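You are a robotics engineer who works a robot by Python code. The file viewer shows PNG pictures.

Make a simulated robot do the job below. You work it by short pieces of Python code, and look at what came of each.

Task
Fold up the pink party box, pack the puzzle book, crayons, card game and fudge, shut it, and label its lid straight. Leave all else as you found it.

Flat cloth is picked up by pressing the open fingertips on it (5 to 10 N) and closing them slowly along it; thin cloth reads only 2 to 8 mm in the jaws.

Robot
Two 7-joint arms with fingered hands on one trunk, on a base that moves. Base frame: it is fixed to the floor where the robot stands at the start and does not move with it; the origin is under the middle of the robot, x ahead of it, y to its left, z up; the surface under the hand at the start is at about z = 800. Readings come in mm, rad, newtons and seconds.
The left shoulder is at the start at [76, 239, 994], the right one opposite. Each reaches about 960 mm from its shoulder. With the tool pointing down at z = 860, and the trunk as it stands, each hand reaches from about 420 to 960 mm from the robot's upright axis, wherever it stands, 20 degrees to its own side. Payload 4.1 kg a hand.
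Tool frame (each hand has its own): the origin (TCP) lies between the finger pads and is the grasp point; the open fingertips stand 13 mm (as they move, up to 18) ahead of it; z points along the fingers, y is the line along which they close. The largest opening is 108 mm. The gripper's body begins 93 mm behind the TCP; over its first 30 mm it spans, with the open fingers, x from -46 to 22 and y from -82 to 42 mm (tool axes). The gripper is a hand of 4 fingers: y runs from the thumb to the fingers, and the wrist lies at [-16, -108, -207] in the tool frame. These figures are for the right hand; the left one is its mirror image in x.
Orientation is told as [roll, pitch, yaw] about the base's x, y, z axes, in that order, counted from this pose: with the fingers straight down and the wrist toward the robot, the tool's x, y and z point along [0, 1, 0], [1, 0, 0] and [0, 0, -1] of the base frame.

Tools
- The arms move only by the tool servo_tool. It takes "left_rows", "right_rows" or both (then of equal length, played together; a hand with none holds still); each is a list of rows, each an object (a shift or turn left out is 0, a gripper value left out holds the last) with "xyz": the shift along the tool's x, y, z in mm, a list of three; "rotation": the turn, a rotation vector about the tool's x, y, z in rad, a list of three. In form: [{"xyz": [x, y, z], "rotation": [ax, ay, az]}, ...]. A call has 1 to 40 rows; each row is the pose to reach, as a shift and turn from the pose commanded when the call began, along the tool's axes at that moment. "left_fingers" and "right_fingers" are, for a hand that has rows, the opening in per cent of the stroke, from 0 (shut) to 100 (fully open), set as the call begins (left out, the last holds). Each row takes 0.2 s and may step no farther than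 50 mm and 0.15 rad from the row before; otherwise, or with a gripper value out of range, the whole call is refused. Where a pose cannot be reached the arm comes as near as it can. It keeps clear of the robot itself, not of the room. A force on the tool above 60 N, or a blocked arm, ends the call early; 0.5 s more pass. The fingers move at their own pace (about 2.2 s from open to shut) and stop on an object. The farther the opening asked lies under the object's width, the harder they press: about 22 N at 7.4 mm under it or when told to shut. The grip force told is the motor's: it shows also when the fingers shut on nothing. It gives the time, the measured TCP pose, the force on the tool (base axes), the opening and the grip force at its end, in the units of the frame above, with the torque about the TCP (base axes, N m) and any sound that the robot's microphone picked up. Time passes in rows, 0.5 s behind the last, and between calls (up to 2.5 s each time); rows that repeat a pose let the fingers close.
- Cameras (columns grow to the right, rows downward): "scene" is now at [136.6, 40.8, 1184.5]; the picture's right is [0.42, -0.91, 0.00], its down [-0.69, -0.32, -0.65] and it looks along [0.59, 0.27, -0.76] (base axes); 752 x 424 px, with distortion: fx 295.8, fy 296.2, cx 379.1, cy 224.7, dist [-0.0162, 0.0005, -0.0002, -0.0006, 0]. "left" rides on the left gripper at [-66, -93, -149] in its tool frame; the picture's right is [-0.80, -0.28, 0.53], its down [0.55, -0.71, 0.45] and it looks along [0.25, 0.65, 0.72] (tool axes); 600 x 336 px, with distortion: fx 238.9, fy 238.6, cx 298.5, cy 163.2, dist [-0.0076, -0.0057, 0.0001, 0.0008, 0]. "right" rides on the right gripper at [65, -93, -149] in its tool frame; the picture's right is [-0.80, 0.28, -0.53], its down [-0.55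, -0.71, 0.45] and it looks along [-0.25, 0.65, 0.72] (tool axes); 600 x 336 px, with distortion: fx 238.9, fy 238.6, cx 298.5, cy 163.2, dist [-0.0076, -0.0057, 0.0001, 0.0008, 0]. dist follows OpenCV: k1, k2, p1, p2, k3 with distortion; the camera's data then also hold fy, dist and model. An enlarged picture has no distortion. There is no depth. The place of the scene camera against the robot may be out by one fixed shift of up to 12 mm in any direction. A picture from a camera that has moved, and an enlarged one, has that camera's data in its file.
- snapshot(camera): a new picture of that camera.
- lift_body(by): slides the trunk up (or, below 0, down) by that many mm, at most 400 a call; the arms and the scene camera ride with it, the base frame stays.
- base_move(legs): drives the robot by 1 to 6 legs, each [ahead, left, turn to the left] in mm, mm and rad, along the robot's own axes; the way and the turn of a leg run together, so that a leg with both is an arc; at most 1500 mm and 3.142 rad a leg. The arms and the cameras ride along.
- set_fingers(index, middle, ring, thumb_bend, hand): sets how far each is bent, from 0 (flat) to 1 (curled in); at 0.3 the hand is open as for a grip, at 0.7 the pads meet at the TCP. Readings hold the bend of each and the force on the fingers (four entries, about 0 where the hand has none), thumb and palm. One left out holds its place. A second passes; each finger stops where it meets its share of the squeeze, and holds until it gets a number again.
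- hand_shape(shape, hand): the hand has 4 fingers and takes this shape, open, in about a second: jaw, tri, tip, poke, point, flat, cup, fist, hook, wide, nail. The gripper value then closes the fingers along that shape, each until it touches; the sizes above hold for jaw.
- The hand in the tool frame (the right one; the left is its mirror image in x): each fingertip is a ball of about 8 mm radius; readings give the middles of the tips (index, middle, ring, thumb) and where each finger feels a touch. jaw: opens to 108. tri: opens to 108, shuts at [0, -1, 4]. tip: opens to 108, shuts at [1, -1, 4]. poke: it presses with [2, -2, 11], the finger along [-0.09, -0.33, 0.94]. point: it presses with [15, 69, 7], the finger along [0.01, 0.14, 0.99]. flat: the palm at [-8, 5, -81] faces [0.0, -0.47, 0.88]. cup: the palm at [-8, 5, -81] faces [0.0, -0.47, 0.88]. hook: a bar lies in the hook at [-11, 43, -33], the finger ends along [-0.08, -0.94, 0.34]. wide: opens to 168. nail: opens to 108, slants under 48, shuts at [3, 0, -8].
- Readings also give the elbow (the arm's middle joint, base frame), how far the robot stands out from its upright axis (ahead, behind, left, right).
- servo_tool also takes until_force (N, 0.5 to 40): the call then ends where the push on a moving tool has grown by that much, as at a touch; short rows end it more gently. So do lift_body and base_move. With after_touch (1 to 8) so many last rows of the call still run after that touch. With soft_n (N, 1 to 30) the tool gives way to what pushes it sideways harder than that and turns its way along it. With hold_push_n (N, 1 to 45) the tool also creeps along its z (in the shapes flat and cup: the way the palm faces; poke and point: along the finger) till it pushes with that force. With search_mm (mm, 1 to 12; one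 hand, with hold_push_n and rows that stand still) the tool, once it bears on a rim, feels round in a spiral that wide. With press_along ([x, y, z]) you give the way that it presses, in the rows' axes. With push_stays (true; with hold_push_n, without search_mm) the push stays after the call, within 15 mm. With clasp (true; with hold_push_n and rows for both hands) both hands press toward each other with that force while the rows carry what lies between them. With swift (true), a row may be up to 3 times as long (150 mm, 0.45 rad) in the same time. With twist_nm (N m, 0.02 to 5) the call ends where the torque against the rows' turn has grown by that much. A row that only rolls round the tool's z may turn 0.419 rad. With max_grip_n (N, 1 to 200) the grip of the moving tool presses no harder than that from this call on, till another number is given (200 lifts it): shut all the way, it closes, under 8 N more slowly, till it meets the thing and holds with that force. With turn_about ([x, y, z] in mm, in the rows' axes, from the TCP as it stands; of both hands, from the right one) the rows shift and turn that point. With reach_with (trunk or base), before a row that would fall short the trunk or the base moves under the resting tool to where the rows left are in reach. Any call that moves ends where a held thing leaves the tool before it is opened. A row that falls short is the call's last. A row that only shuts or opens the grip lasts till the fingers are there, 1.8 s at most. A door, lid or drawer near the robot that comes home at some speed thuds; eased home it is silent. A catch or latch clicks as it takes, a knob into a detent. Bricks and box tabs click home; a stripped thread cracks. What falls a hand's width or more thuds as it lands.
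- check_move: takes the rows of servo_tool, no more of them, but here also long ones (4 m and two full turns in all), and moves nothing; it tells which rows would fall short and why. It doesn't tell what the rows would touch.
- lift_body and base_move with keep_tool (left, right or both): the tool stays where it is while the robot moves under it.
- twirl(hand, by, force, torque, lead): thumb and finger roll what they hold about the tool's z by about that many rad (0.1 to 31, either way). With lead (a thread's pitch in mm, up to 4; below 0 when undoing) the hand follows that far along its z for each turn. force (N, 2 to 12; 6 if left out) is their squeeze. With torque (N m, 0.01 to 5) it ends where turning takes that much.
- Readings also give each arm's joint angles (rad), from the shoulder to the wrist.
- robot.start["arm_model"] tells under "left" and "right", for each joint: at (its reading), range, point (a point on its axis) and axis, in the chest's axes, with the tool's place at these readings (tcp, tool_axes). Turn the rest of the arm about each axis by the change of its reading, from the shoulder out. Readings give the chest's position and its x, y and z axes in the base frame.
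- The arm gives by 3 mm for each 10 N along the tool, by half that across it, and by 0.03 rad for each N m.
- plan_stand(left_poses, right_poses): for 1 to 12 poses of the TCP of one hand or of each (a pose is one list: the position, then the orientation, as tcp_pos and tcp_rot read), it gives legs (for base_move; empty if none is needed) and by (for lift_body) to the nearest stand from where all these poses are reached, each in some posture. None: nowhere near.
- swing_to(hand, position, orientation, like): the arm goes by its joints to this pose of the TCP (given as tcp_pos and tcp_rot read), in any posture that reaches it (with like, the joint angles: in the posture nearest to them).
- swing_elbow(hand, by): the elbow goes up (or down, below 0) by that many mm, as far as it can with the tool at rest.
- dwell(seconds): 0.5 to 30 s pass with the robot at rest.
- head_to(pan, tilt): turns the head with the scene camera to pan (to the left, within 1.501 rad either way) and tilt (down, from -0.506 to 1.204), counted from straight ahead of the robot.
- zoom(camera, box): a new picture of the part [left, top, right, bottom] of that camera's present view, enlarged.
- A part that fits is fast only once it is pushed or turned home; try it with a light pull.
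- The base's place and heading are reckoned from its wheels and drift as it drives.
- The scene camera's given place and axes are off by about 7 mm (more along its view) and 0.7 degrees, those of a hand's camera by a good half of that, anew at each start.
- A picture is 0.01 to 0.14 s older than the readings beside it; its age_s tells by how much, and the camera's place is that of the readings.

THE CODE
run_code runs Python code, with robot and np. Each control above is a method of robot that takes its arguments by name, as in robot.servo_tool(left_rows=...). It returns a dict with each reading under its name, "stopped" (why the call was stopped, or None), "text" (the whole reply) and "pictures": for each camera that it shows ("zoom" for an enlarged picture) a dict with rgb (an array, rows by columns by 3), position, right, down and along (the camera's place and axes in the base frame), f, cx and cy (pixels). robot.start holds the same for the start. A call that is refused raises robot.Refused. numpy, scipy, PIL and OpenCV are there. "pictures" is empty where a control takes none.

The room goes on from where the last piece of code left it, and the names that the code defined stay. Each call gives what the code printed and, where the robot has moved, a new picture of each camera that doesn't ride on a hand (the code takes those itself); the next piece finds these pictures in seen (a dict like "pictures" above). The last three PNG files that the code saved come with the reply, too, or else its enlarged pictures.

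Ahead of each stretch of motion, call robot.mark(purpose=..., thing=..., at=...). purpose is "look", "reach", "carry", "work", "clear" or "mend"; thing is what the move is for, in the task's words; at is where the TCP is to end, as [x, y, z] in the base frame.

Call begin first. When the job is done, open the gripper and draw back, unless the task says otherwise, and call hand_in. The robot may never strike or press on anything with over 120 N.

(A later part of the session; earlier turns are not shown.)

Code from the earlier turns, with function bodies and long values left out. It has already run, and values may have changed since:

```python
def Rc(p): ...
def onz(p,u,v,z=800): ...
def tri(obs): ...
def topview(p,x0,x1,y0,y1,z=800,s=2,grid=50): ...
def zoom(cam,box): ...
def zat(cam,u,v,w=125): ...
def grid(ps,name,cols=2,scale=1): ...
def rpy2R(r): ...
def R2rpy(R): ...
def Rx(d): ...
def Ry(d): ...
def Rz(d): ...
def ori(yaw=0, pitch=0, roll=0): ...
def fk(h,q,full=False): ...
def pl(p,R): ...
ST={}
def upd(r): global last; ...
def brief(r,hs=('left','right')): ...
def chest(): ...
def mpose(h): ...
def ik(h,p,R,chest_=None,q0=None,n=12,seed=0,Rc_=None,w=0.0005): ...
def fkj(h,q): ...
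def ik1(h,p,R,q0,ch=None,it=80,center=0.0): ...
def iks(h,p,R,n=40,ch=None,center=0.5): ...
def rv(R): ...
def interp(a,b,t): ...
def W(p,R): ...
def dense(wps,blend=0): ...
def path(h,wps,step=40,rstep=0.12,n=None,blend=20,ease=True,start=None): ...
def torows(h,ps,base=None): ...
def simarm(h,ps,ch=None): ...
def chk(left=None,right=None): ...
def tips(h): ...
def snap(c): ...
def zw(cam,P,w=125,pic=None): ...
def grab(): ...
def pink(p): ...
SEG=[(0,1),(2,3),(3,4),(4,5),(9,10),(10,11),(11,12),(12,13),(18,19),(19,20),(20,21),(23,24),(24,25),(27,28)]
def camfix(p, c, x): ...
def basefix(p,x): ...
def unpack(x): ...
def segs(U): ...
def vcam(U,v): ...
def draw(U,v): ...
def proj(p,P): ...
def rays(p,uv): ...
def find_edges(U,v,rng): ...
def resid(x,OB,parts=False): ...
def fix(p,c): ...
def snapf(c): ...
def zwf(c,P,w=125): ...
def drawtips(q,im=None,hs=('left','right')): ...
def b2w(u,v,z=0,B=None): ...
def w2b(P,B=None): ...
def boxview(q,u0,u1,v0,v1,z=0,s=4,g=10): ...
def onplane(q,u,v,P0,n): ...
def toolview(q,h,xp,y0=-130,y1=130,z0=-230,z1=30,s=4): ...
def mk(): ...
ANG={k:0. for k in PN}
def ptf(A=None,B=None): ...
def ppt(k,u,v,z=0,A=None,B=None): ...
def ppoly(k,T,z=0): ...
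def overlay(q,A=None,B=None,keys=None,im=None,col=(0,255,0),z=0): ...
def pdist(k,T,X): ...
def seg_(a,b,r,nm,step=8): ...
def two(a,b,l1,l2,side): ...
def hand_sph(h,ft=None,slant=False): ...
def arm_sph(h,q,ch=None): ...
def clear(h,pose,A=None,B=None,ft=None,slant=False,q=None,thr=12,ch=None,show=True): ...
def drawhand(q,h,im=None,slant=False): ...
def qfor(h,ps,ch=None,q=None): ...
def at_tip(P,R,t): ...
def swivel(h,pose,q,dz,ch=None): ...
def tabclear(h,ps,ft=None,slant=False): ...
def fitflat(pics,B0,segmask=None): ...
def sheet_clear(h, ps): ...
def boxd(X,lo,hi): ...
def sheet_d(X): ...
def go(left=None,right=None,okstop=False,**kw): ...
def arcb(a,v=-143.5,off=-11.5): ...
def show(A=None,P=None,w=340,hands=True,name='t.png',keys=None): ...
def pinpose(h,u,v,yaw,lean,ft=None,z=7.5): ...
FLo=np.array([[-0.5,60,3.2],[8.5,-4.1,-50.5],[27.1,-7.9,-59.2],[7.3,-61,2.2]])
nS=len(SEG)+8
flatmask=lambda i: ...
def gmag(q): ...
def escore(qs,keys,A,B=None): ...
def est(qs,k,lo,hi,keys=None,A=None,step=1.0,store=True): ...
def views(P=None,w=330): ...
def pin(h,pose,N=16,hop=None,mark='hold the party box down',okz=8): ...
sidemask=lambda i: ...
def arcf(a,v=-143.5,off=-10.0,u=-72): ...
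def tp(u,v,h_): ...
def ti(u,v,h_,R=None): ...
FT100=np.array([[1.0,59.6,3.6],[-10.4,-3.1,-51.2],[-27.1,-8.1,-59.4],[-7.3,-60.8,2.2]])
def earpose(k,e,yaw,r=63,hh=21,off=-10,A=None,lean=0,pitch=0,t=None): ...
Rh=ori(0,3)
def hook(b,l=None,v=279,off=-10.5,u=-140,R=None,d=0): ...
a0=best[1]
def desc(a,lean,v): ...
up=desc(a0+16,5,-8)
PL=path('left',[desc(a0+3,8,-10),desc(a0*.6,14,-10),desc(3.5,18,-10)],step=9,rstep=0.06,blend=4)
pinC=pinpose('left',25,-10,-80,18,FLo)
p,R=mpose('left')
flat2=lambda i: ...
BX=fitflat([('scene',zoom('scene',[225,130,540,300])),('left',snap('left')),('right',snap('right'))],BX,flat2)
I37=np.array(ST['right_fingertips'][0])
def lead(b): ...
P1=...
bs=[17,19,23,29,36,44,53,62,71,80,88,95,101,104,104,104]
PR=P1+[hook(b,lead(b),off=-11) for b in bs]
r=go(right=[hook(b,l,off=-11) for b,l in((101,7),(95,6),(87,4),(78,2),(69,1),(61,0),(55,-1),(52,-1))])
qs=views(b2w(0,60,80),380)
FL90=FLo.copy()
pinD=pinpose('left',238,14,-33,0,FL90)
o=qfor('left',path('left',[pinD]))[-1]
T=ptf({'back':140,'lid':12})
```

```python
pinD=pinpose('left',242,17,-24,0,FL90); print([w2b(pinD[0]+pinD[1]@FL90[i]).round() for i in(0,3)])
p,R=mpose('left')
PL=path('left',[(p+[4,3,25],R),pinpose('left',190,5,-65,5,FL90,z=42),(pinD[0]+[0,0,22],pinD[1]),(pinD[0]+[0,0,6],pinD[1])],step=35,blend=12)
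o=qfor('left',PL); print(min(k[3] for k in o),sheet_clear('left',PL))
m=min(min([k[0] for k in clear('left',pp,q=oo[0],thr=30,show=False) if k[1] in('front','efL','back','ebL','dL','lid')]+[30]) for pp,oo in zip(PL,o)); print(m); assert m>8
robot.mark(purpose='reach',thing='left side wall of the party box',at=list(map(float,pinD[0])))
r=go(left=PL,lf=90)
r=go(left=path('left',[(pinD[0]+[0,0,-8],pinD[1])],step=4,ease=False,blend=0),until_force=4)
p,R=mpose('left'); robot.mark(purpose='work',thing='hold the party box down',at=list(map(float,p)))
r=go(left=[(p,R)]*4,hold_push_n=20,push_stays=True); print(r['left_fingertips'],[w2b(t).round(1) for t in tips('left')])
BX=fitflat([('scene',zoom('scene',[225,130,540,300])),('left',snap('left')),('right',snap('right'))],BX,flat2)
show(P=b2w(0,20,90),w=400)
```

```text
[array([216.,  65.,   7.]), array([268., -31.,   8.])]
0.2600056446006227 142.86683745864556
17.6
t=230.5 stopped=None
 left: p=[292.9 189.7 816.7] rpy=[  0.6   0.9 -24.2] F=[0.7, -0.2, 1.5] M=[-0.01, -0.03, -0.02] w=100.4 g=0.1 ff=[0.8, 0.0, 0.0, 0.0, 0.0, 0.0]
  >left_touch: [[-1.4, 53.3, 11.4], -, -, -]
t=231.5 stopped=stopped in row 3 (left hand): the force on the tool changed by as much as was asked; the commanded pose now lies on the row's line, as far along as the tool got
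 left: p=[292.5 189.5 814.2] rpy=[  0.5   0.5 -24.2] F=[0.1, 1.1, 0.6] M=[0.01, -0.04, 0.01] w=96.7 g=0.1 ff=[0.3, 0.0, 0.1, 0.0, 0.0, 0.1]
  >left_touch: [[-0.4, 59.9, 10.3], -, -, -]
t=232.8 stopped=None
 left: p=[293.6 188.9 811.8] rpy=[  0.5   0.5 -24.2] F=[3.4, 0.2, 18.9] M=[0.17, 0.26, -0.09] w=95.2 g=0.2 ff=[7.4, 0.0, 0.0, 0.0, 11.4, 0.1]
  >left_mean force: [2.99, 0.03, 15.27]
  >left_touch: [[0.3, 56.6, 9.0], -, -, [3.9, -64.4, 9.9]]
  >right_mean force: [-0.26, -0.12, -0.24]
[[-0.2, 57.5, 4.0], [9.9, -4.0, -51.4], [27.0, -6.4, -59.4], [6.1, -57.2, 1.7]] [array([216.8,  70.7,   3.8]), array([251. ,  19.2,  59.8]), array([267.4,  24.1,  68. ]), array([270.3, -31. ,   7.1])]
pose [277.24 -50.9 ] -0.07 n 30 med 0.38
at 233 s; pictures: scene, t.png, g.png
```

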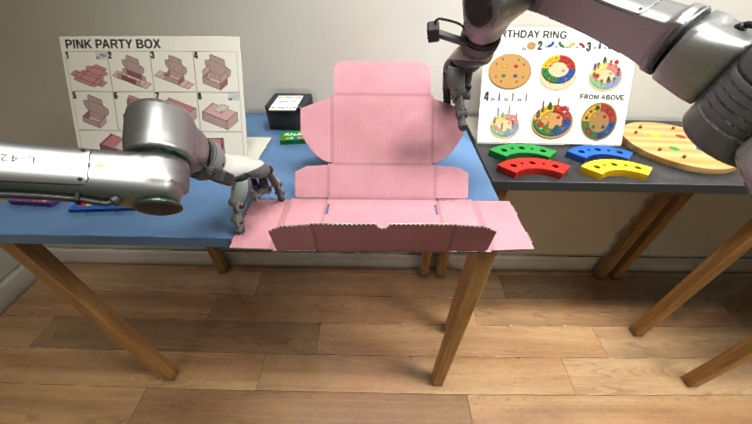

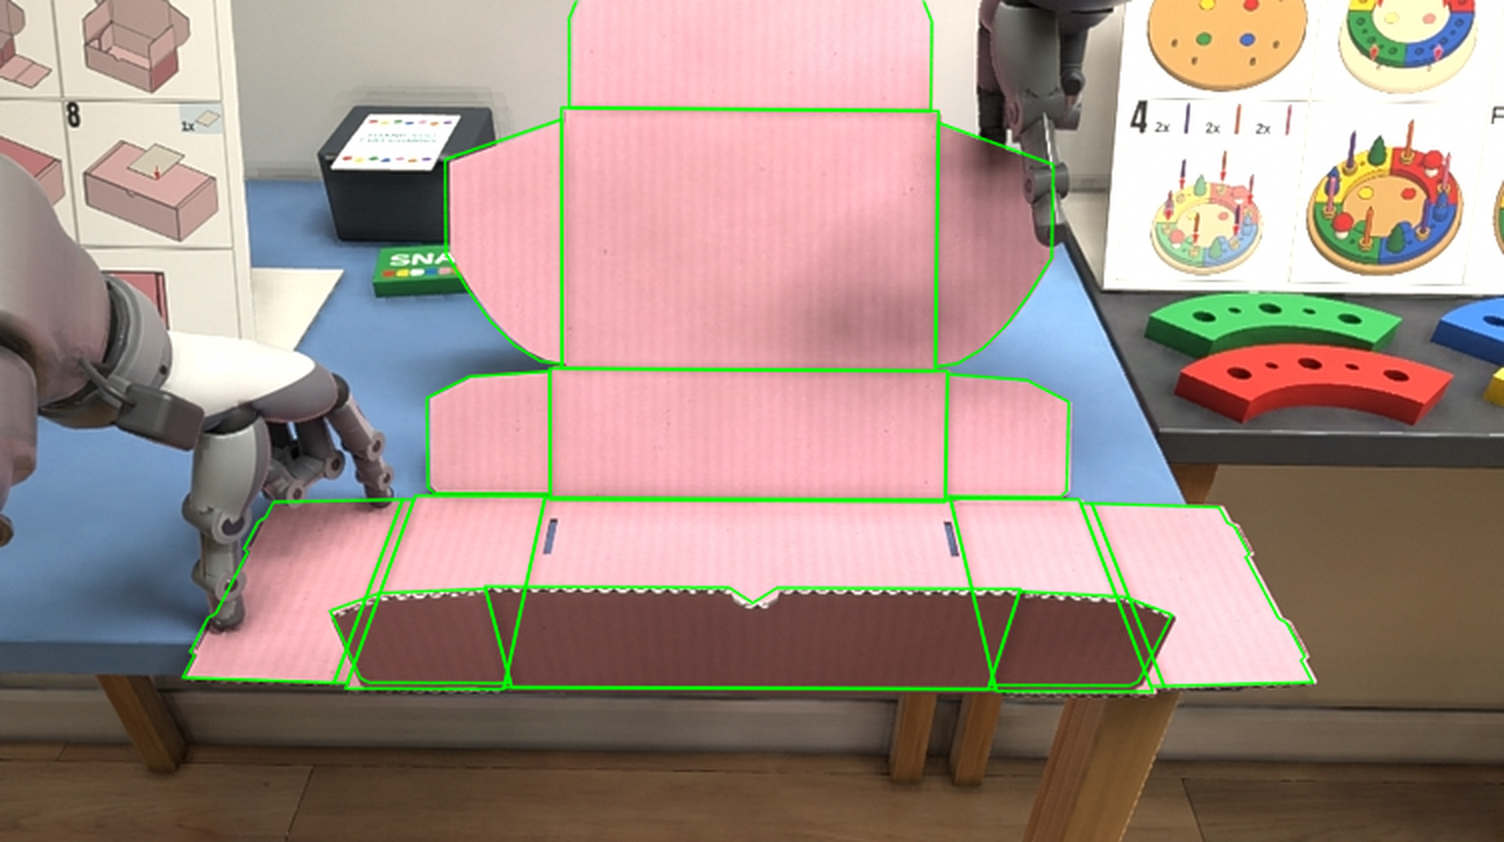

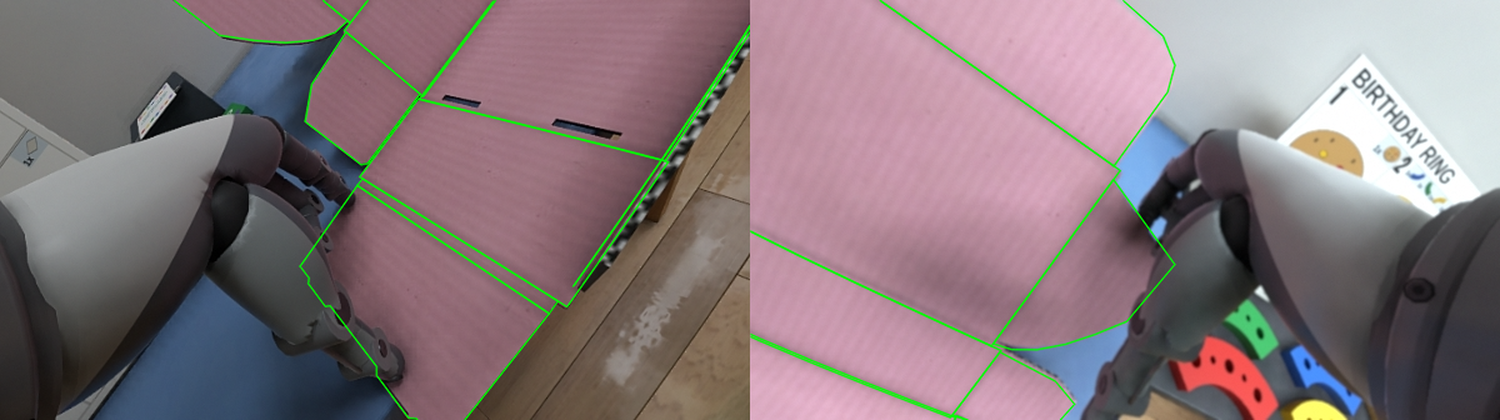

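```python
p,R=mpose('left')
r=go(left=[(p+[-1.5,0,0],R),(p+[-3,0,0],R),(p+[-3,0,0],R),(p+[-3,0,0],R)],lf=83,hold_push_n=20,push_stays=True); print([w2b(t).round(1) for t in tips('left')[[0,3]]])
assert w2b(tips('left')[0])[1]<69
bs=[54,58,64,72,81,91,101,111,120,127,133,137,137,137]
PR=[hook(b,float(np.interp(b,[52,80],[0,7])),off=-11) for b in bs]
robot.mark(purpose='work',thing='over-fold the back wall by the lid',at=list(map(float,hook(141,9)[0])))
r=go(right=PR); brief(r,['left'])
qs=views(b2w(0,0,70),380); ANG['back']=136; ANG['lid']=7; est(qs,'back',120,145,['ebL','ebR']); est(qs,'lid',0,20,['dL','tuck'])
show(P=b2w(0,0,70),w=400)
```

```text
t=234.1 stopped=None
 left: p=[289.5 188.4 816.9] rpy=[  0.5   0.8 -24.1] F=[7.1, -1.4, 22.7] M=[0.37, 0.72, 0.13] w=91.3 g=10.4 ff=[14.6, 0.0, 0.0, 0.1, 20.6, 0.0]
  >left_mean force: [7.58, -1.73, 22.7]
  >left_touch: [[-1.5, 56.6, 12.1], -, -, [0.1, -49.1, 12.8]]
  >right_mean force: [0.04, 0.1, 0.35]
[array([219.2,  59. ,   7.9]), array([261.4, -25. ,  10.2])]
t=237.8 stopped=None
 right: p=[ 176.1 -188.9  935.6] rpy=[0.3 3.2 0. ] F=[1.3, -0.3, 0.5] M=[0.01, -0.01, -0.04] w=95.4 g=0.1 ff=[0.7, 0.1, 0.0, 0.1, 0.1, 0.0]
  >left_mean force: [5.56, -2.08, 20.56]
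  >left_touch: [[-0.9, 51.3, 11.5], -, -, [0.6, -50.5, 12.0]]
  >right_mean force: [0.65, -0.18, 0.66]
  >right_touch: [[3.7, 25.4, 1.8], -, -, -]
t=237.8 stopped=None
 left: p=[290.7 187.4 812.8] rpy=[  0.5   1.1 -24.1] F=[5.3, -2.0, 19.2] M=[0.34, 0.78, -0.05] w=81.1 g=0.6 ff=[1.5, 0.0, 0.0, 0.0, 19.4, 0.0]
  >left_mean force: [5.56, -2.08, 20.56]
  >left_touch: [[-0.9, 51.3, 11.5], -, -, [0.6, -50.5, 12.0]]
  >right_mean force: [0.65, -0.18, 0.66]
  >right_touch: [[3.7, 25.4, 1.8], -, -, -]
back 143.75 peak/median 1.75
lid -0.25 peak/median 1.63
at 238 s; pictures: scene, t.png, g.png
```

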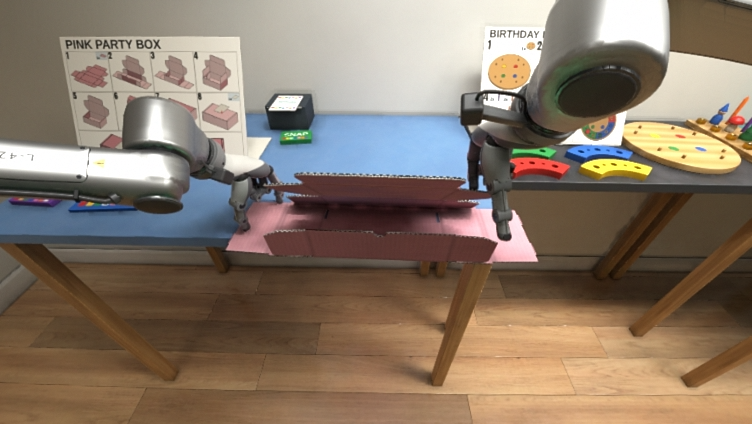

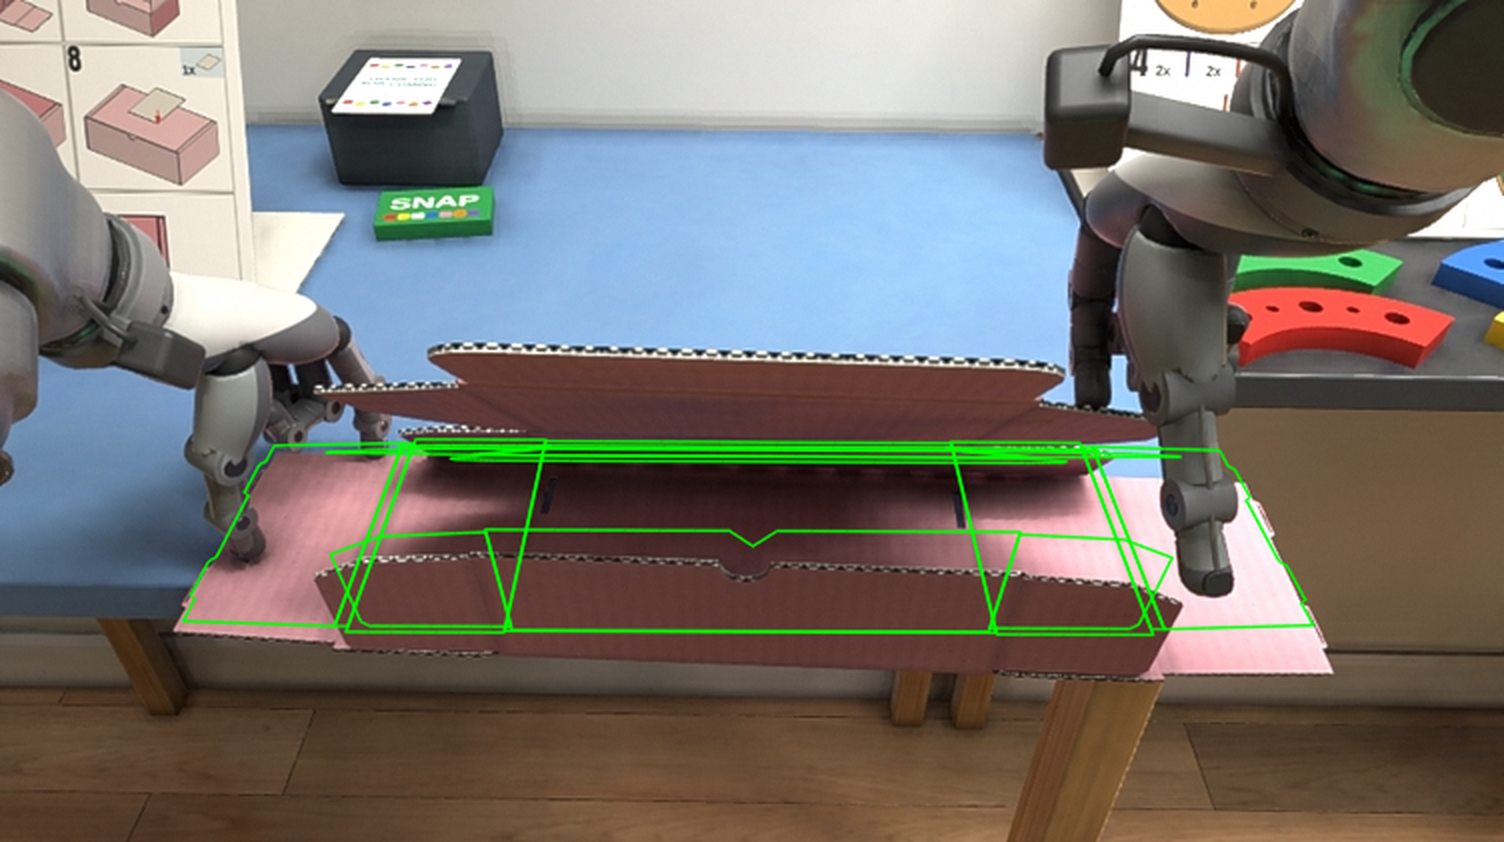

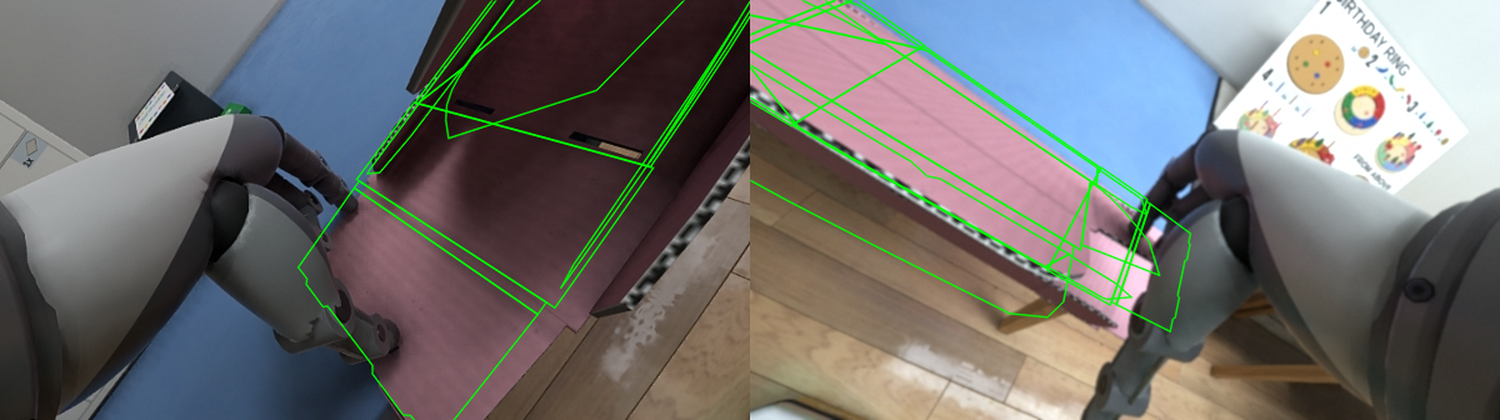

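```python
from scipy.optimize import minimize
def fitpose(qs,keys,B0,A=None,rng=(6,6,0.03),n=2):
    B=np.array(B0,float); A=A or {}
    f=lambda b:-escore(qs,keys,A,b)
    best=None
    rs=np.random.default_rng(0)
    for k in range(n):
        b0=B+(rs.uniform(-1,1,3)*np.array(rng)*0.5 if k else 0)
        s=minimize(lambda y:f(b0+y*[1,1,0.005]),np.zeros(3),method='Nelder-Mead',options=dict(initial_simplex=np.vstack([np.zeros(3),np.eye(3)*2]),xatol=0.1,fatol=20,maxfev=90))
        if best is None or s.fun<best[0]: best=(s.fun,b0+s.x*[1,1,0.005])
    print('pose',best[1][:2],round(np.degrees(best[1][2]),2)); return best[1]
zq=qs[0]
ca=onz(zq,174/2,631/2,803.5); cb=onz(zq,1333/2,671/2,803.5); print(ca,cb,np.linalg.norm(ca-cb))
zq=zwf('scene',b2w(0,0,70),400)
ca=onz(zq,174/2,631/2,803.5); cb=onz(zq,1333/2,671/2,803.5); print(ca,cb,np.linalg.norm(ca-cb))
th=-np.arctan2(ca[0]-cb[0],ca[1]-cb[1]); mid=(ca+cb)/2
B1=np.array([mid[0]+71*np.cos(th),mid[1]+71*np.sin(th),th]); print(B1,np.degrees(th))
BX=fitflat([('scene',zoom('scene',[215,130,550,310])),('left',snap('left'))],B1,flat2)
qs=views(b2w(0,0,70),380); ANG['back']=126; ANG['lid']=6
est(qs,'front',70,95,['front','efL','efR']); est(qs,'back',115,140,['ebL','ebR']); est(qs,'lid',0,20,['dL','tuck'])
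show(P=b2w(0,0,70),w=400)
```

```text
[206.12 218.18 803.5 ] [ 183.14 -316.98  803.5 ] 535.6482935356721
[199.31 229.8  803.5 ] [ 175.53 -328.07  803.5 ] 558.3790910285197
[258.35 -52.16  -0.04] -2.4407737975869837
pose [258.   -51.13] -2.59 n 27 med 0.13
front 81.75 peak/median 2.06
back 131.5 peak/median 1.36
lid 5.25 peak/median 2.29
at 238 s; pictures: t.png, g.png
```

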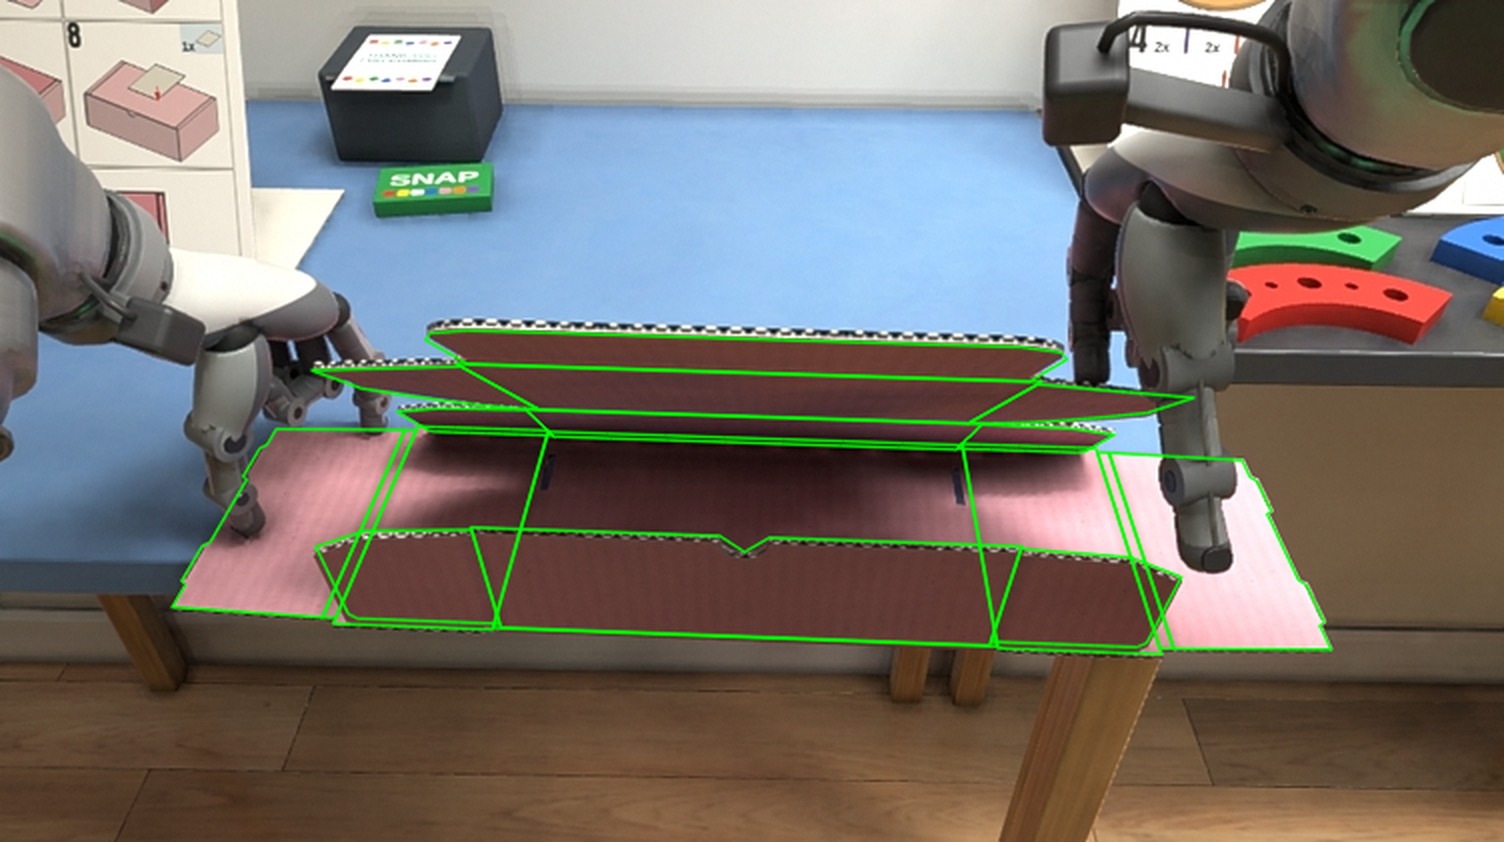

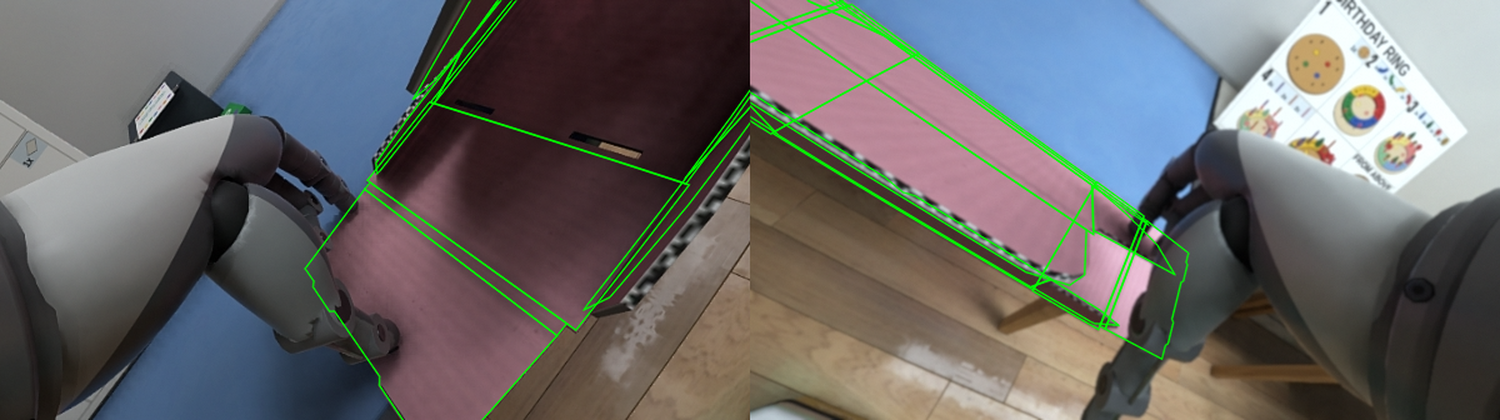

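```python
cur=np.linalg.solve(ptf()['dR'][0],tips('right')[0]-ptf()['dR'][1]); print(cur)
v_,u_,o_=cur
PR=[hook(b,l,v=v_+(min(v_,276)-v_)*f,off=o_,u=u_+(-138-u_)*f) for b,l,f in((133,5.3,.2),(135.5,5.5,.5),(138,5.7,.8),(140,6,1),(141,6.5,1),(141,7,1),(141,7,1),(141,7,1))]
r=go(right=PR); brief(r,['left'])
BX=fitflat([('scene',zoom('scene',[215,130,550,310])),('left',snap('left'))],BX,flat2)
qs=views(b2w(0,0,70),380); ANG['back']=139; ANG['lid']=7
est(qs,'back',130,145,['ebL','ebR']); est(qs,'lid',0,20,['dL','tuck'])
show(P=b2w(0,0,70),w=400)
```

```text
[ 262.48 -139.5    -9.14]
t=239.5 stopped=None
 right: p=[ 153.4 -189.2  908.4] rpy=[-0.2  3.   0.2] F=[0.8, -0.8, 2.2] M=[-0.02, -0.07, -0.02] w=95.7 g=1.1 ff=[2.0, 0.0, 0.0, 0.0, 0.0, 0.0]
  >left_mean force: [4.22, -1.61, 20.18]
  >left_touch: [[0.6, 50.8, 11.4], -, -, [0.4, -49.8, 11.6]]
  >right_mean force: [1.32, -1.17, 1.83]
  >right_touch: [[3.9, 27.4, 1.0], -, -, -]
t=239.5 stopped=None
 left: p=[290.6 187.4 812.7] rpy=[  0.5   0.7 -24.1] F=[4.8, -1.1, 21.1] M=[0.3, 0.59, -0.06] w=83.3 g=0.3 ff=[2.9, 0.0, 0.1, 0.0, 17.4, 0.0]
  >left_mean force: [4.22, -1.61, 20.18]
  >left_touch: [[0.6, 50.8, 11.4], -, -, [0.4, -49.8, 11.6]]
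  >right_mean force: [1.32, -1.17, 1.83]
  >right_touch: [[3.9, 27.4, 1.0], -, -, -]
pose [258.05 -51.03] -2.56 n 4 med 0.04
back 136.0 peak/median 1.29
lid 14.25 peak/median 2.06
at 240 s; pictures: scene, t.png, g.png
```

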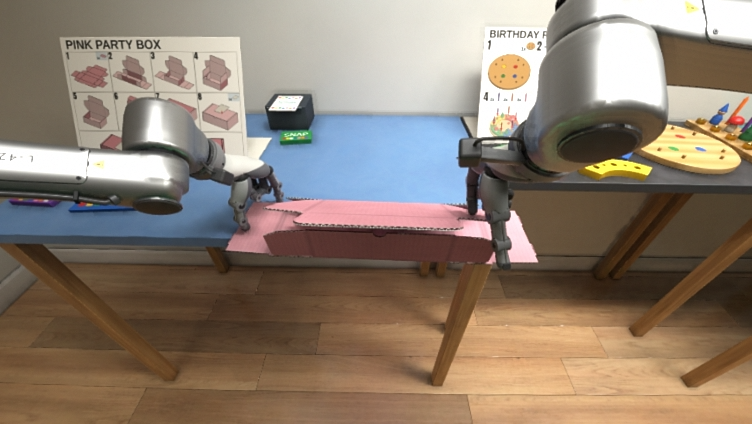

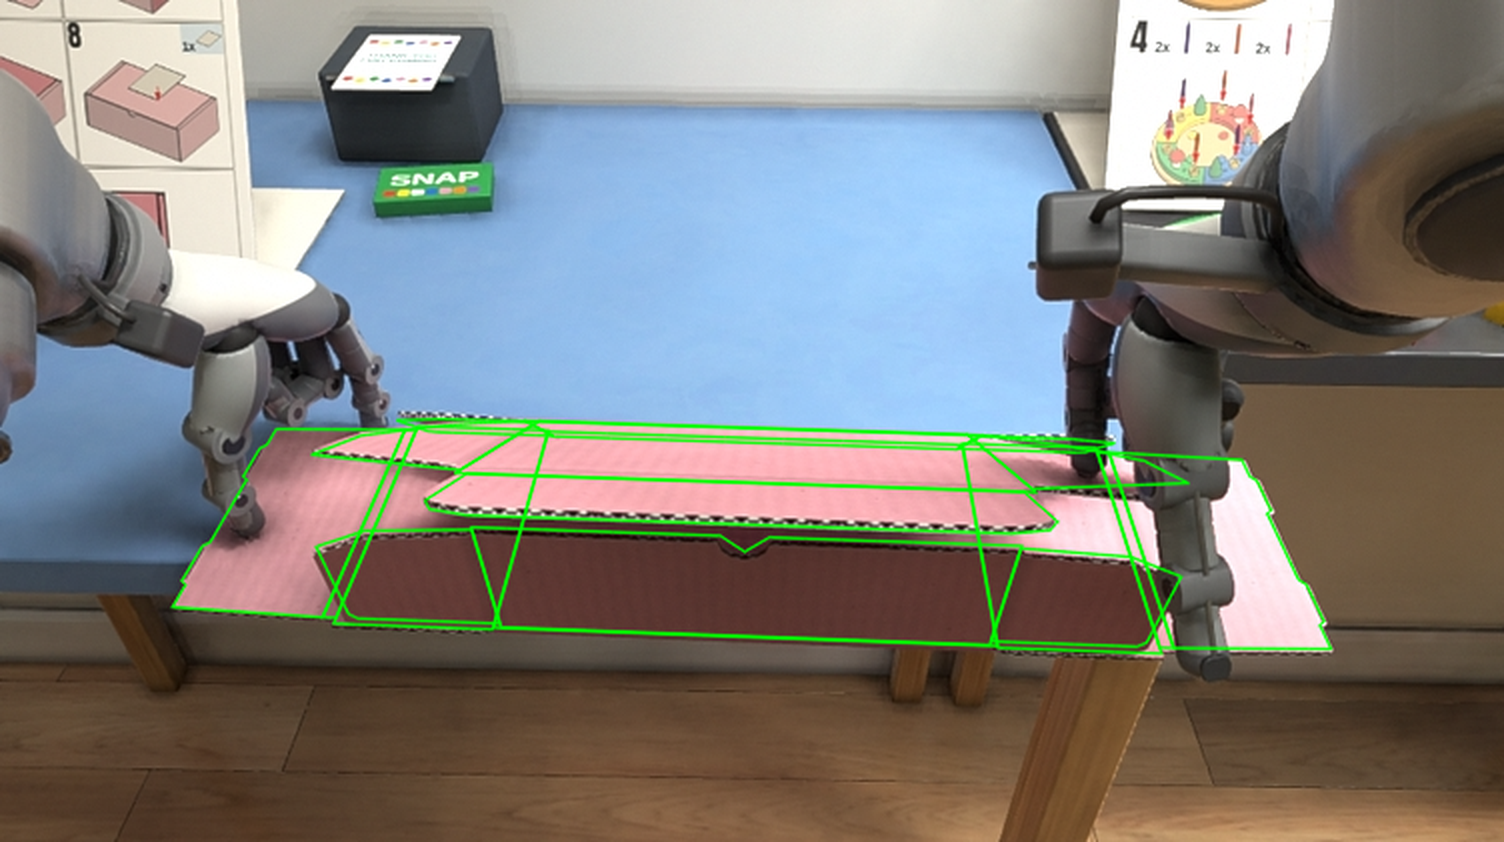

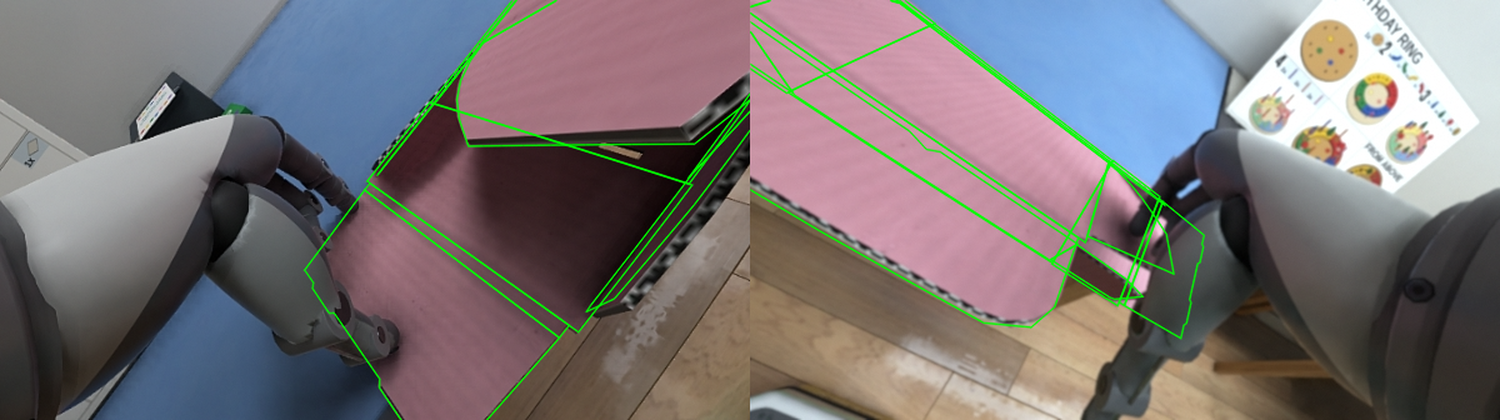

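```python
robot.mark(purpose='clear',thing='lid of the party box',at=list(map(float,hook(68,0)[0])))
PR=[hook(b,l,v=vv,off=-10,u=-139) for b,l,vv in((138,6,268),(132,5,270),(123,4,273),(112,3,276),(101,2,279),(90,1,281),(81,0,283),(74,0,284),(69,0,284))]
r=go(right=PR); brief(r,['left'])
qs=views(b2w(0,40,110),400); ANG['back']=78; ANG['lid']=0
est(qs,'back',65,90,['ebL','ebR']); est(qs,'lid',-6,12,['dL','tuck']); est(qs,'dR',-10,20)
BX=fitflat([('scene',zoom('scene',[215,130,550,310])),('left',snap('left'))],BX,flat2)
show(P=b2w(0,40,110),w=420)
```

```text
t=241.7 stopped=None
 right: p=[ 382.3 -198.   986.8] rpy=[-0.1  3.3 -0.2] F=[-1.0, -0.2, 0.1] M=[0.0, 0.0, 0.02] w=94.8 g=0.0 ff=[0.0, 0.0, 0.0, 0.1, 0.1, 0.0]
  >left_touch: [[-0.2, 50.7, 10.9], -, -, [1.0, -50.0, 11.8]]
t=241.7 stopped=None
 left: p=[290.7 187.4 812.7] rpy=[  0.5   0.7 -24. ] F=[5.0, -2.6, 20.9] M=[0.32, 0.56, -0.11] w=83.6 g=0.5 ff=[3.2, 0.0, 0.1, 0.0, 16.8, 0.1]
  >left_touch: [[-0.2, 50.7, 10.9], -, -, [1.0, -50.0, 11.8]]
back 68.5 peak/median 1.29
lid 2.0 peak/median 1.43
dR 3.0 peak/median 1.33
pose [256.91 -51.09] -2.83 n 35 med 0.13
at 242 s; pictures: scene, t.png, g.png
```

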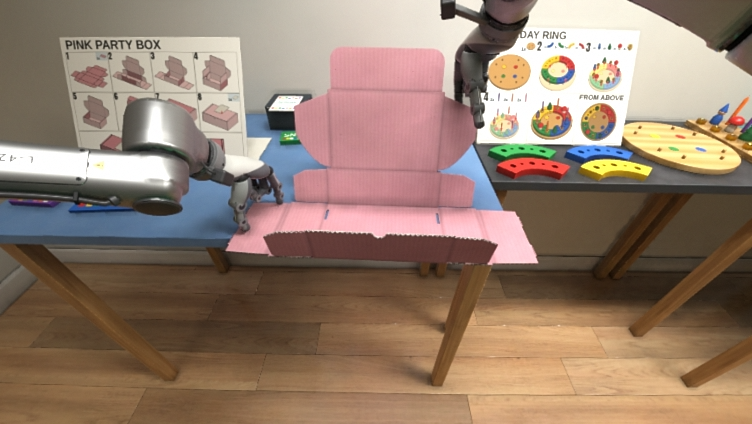

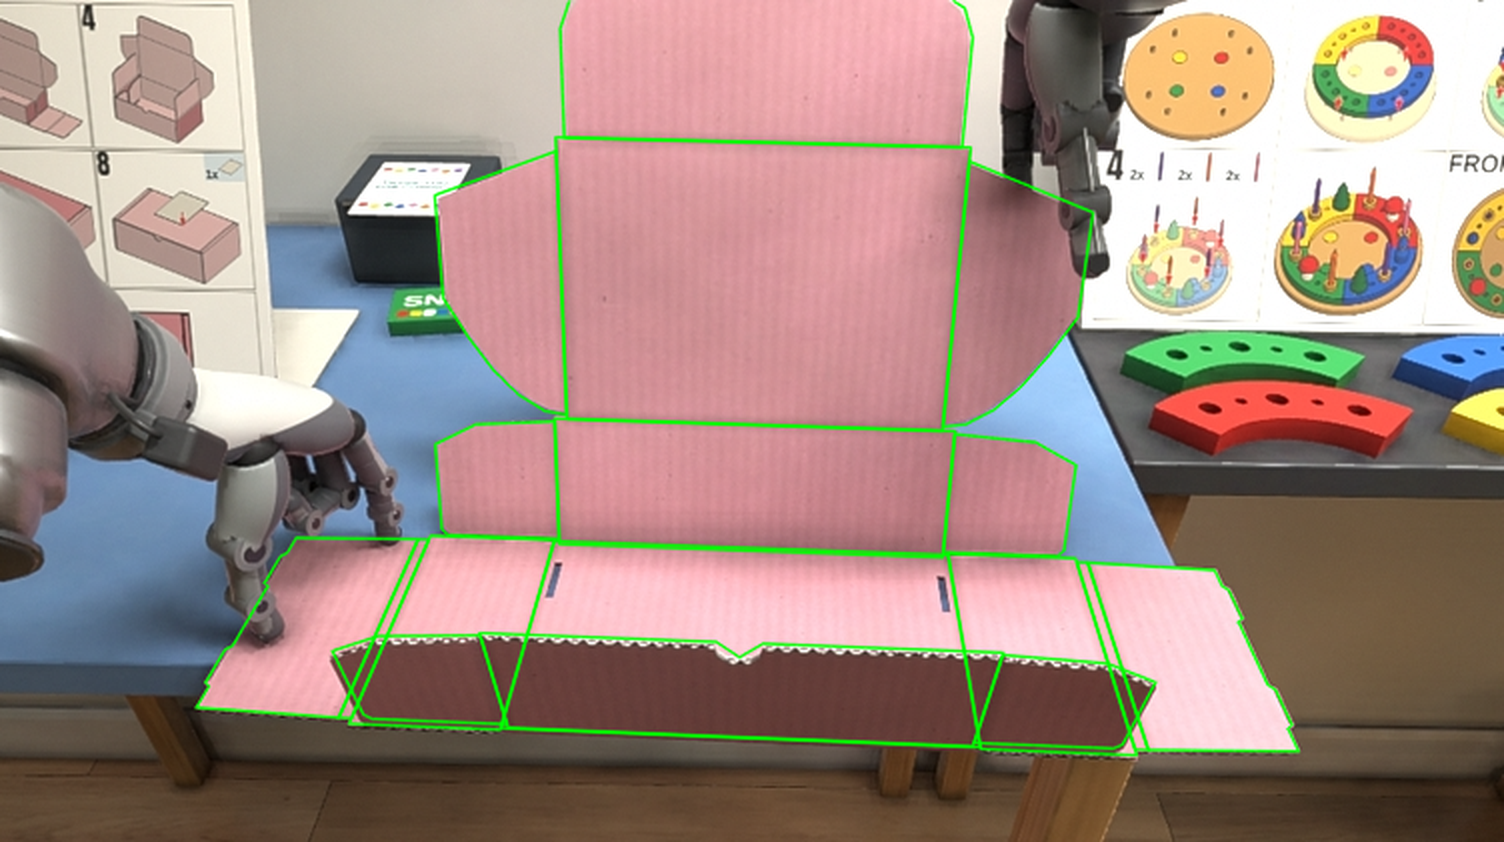

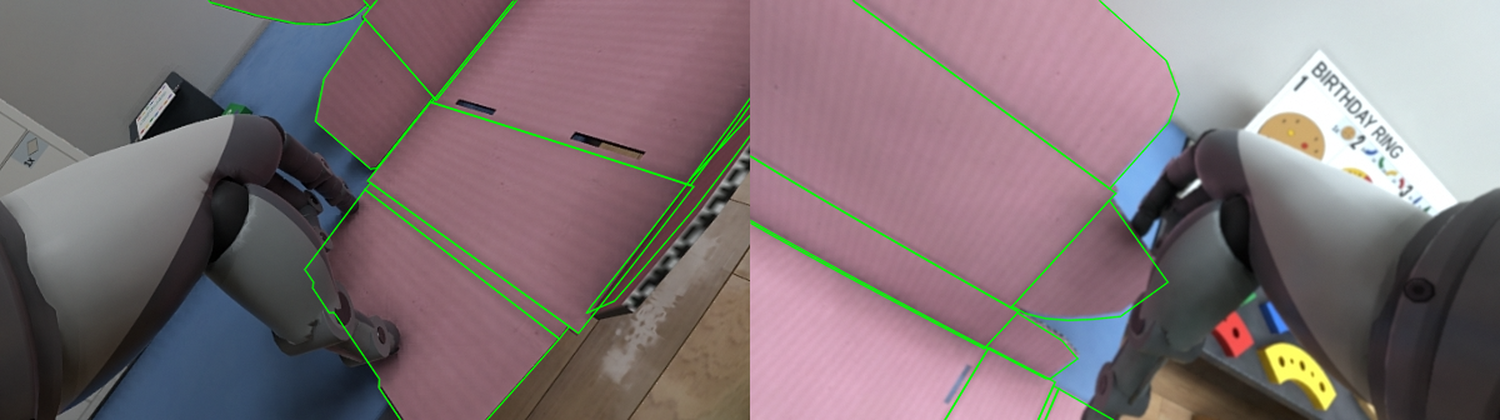

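```python
BN=np.array([284,-50,np.radians(-0.9)]); Bsave=BX.copy(); BX=BN
A0={'front':84,'back':70}
def seq_ik(h,ps,q): 
    out=qfor(h,ps,q=q); return out
start=earpose('efR',-12,70,A=A0); sols=iks('right',start[0]+[0,0,90],start[1])
for s in sols[:5]: print(s[0],s[1].round(),round(s[2],2))
qf=[s for s in sols if s[0][5]<0][0][0]
for k,es,yw in(('efR',[-12,0,45,90,120,138],lambda e:70),('ebR',[-12,0,45,90,120,138],lambda e:62)):
    q=qf
    for e in es:
        pp=earpose(k,e,yw(e),A=A0); o=qfor('right',path('right',[pp],start=start),q=qf)[-1]
        print(k,e,pp[0].round(),o[0],round(o[1],3),round(o[3],2),o[2].round()); clear('right',pp,A={**A0,k:max(e,0),'efR':max(e,0) if k=='efR' else 80},ft=FT100,q=o[0],thr=10)
BX=Bsave
```

```text
[ 1.75  1.59 -1.69  2.   -0.86  0.88  2.43] [ -99. -622. 1139.] 0.48
[ 1.22  1.52 -0.99  1.97 -1.04  1.08  2.6 ] [ -81. -634. 1069.] 0.38
[ 0.95  1.37 -0.58  1.94 -1.19  1.28  2.7 ] [ -59. -630. 1005.] 0.27
[ 2.36 -0.09  2.33  1.94 -1.61 -1.78 -2.37] [  34.  -90. 1220.] 0.2
[ 0.9   1.39 -0.39  2.32  1.91 -1.27 -0.05] [ -70. -636. 1004.] 0.16
efR -12 [ 160. -282.  824.] [ 2.22 -0.11  2.42  1.99 -1.49 -1.69 -2.51] 0.001 0.12 [  67.  -98. 1174.]
    []
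efR 0 [ 173. -285.  825.] [ 2.21 -0.09  2.41  1.94 -1.49 -1.69 -2.48] 0.001 0.12 [  71. -103. 1173.]
    [(-0.0, 'efR', 'index'), (0.2, 'efR', 'index_tip')]
efR 45 [ 220. -275.  830.] [ 2.19 -0.1   2.42  1.79 -1.46 -1.67 -2.34] 0.0 0.12 [  74. -103. 1168.]
    [(0.2, 'efR', 'index_tip'), (0.3, 'efR', 'index')]
efR 90 [ 246. -233.  833.] [ 2.22 -0.16  2.45  1.72 -1.41 -1.63 -2.22] 0.0 0.08 [  61.  -79. 1163.]
    [(0.1, 'efR', 'index'), (0.2, 'efR', 'index_tip')]
efR 120 [ 243. -200.  833.] [ 2.26 -0.23  2.49  1.75 -1.38 -1.62 -2.17] 0.0 0.05 [  44.  -55. 1161.]
    [(-0.2, 'efR', 'index'), (0.2, 'efR', 'index_tip')]
efR 138 [ 234. -183.  832.] [ 2.3  -0.27  2.51  1.78 -1.36 -1.61 -2.16] 0.0 0.03 [  31.  -40. 1160.]
    [(-0.5, 'efR', 'index'), (0.2, 'efR', 'index_tip')]
ebR -12 [ 359. -282.  818.] [ 2.04  0.    2.39  1.31 -1.38 -1.52 -1.93] 0.0 0.14 [ 111. -153. 1133.]
    [(-10.8, 'ebR', 'index'), (5.1, 'ebR', 'index_tip'), (5.1, 'table', 'index_tip'), (5.3, 'iR', 'thumb_tip'), (8.2, 'ebR', 'middle')]
ebR 0 [ 347. -285.  822.] [ 2.06 -0.    2.39  1.36 -1.39 -1.53 -1.97] 0.0 0.14 [ 108. -149. 1139.]
    [(-8.7, 'ebR', 'index'), (-7.8, 'ebR', 'index_tip'), (9.5, 'table', 'index_tip'), (9.9, 'iR', 'thumb_tip')]
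ebR 45 [ 303. -273.  838.] [ 2.14 -0.06  2.4   1.55 -1.4  -1.57 -2.05] 0.0 0.13 [  87. -121. 1159.]
    [(-7.2, 'ebR', 'index'), (-5.2, 'ebR', 'index_tip')]
ebR 90 [ 280. -231.  847.] [ 2.23 -0.16  2.43  1.66 -1.37 -1.57 -2.03] 0.0 0.1 [  60.  -80. 1166.]
    [(-0.2, 'ebR', 'index'), (0.2, 'ebR', 'index_tip')]
ebR 120 [ 283. -198.  846.] [ 2.26 -0.22  2.46  1.65 -1.35 -1.54 -1.97] 0.0 0.07 [  47.  -60. 1162.]
    [(0.2, 'ebR', 'index_tip'), (3.8, 'ebR', 'index')]
ebR 138 [ 293. -181.  842.] [ 2.26 -0.24  2.48  1.62 -1.33 -1.52 -1.93] 0.0 0.06 [  44.  -53. 1158.]
    [(0.2, 'ebR', 'index_tip'), (5.6, 'ebR', 'index')]
at 242 s; pictures: none, as the robot has not moved
```

```python
import inspect
show()
```

```text
at 242 s; pictures: t.png, g.png
```

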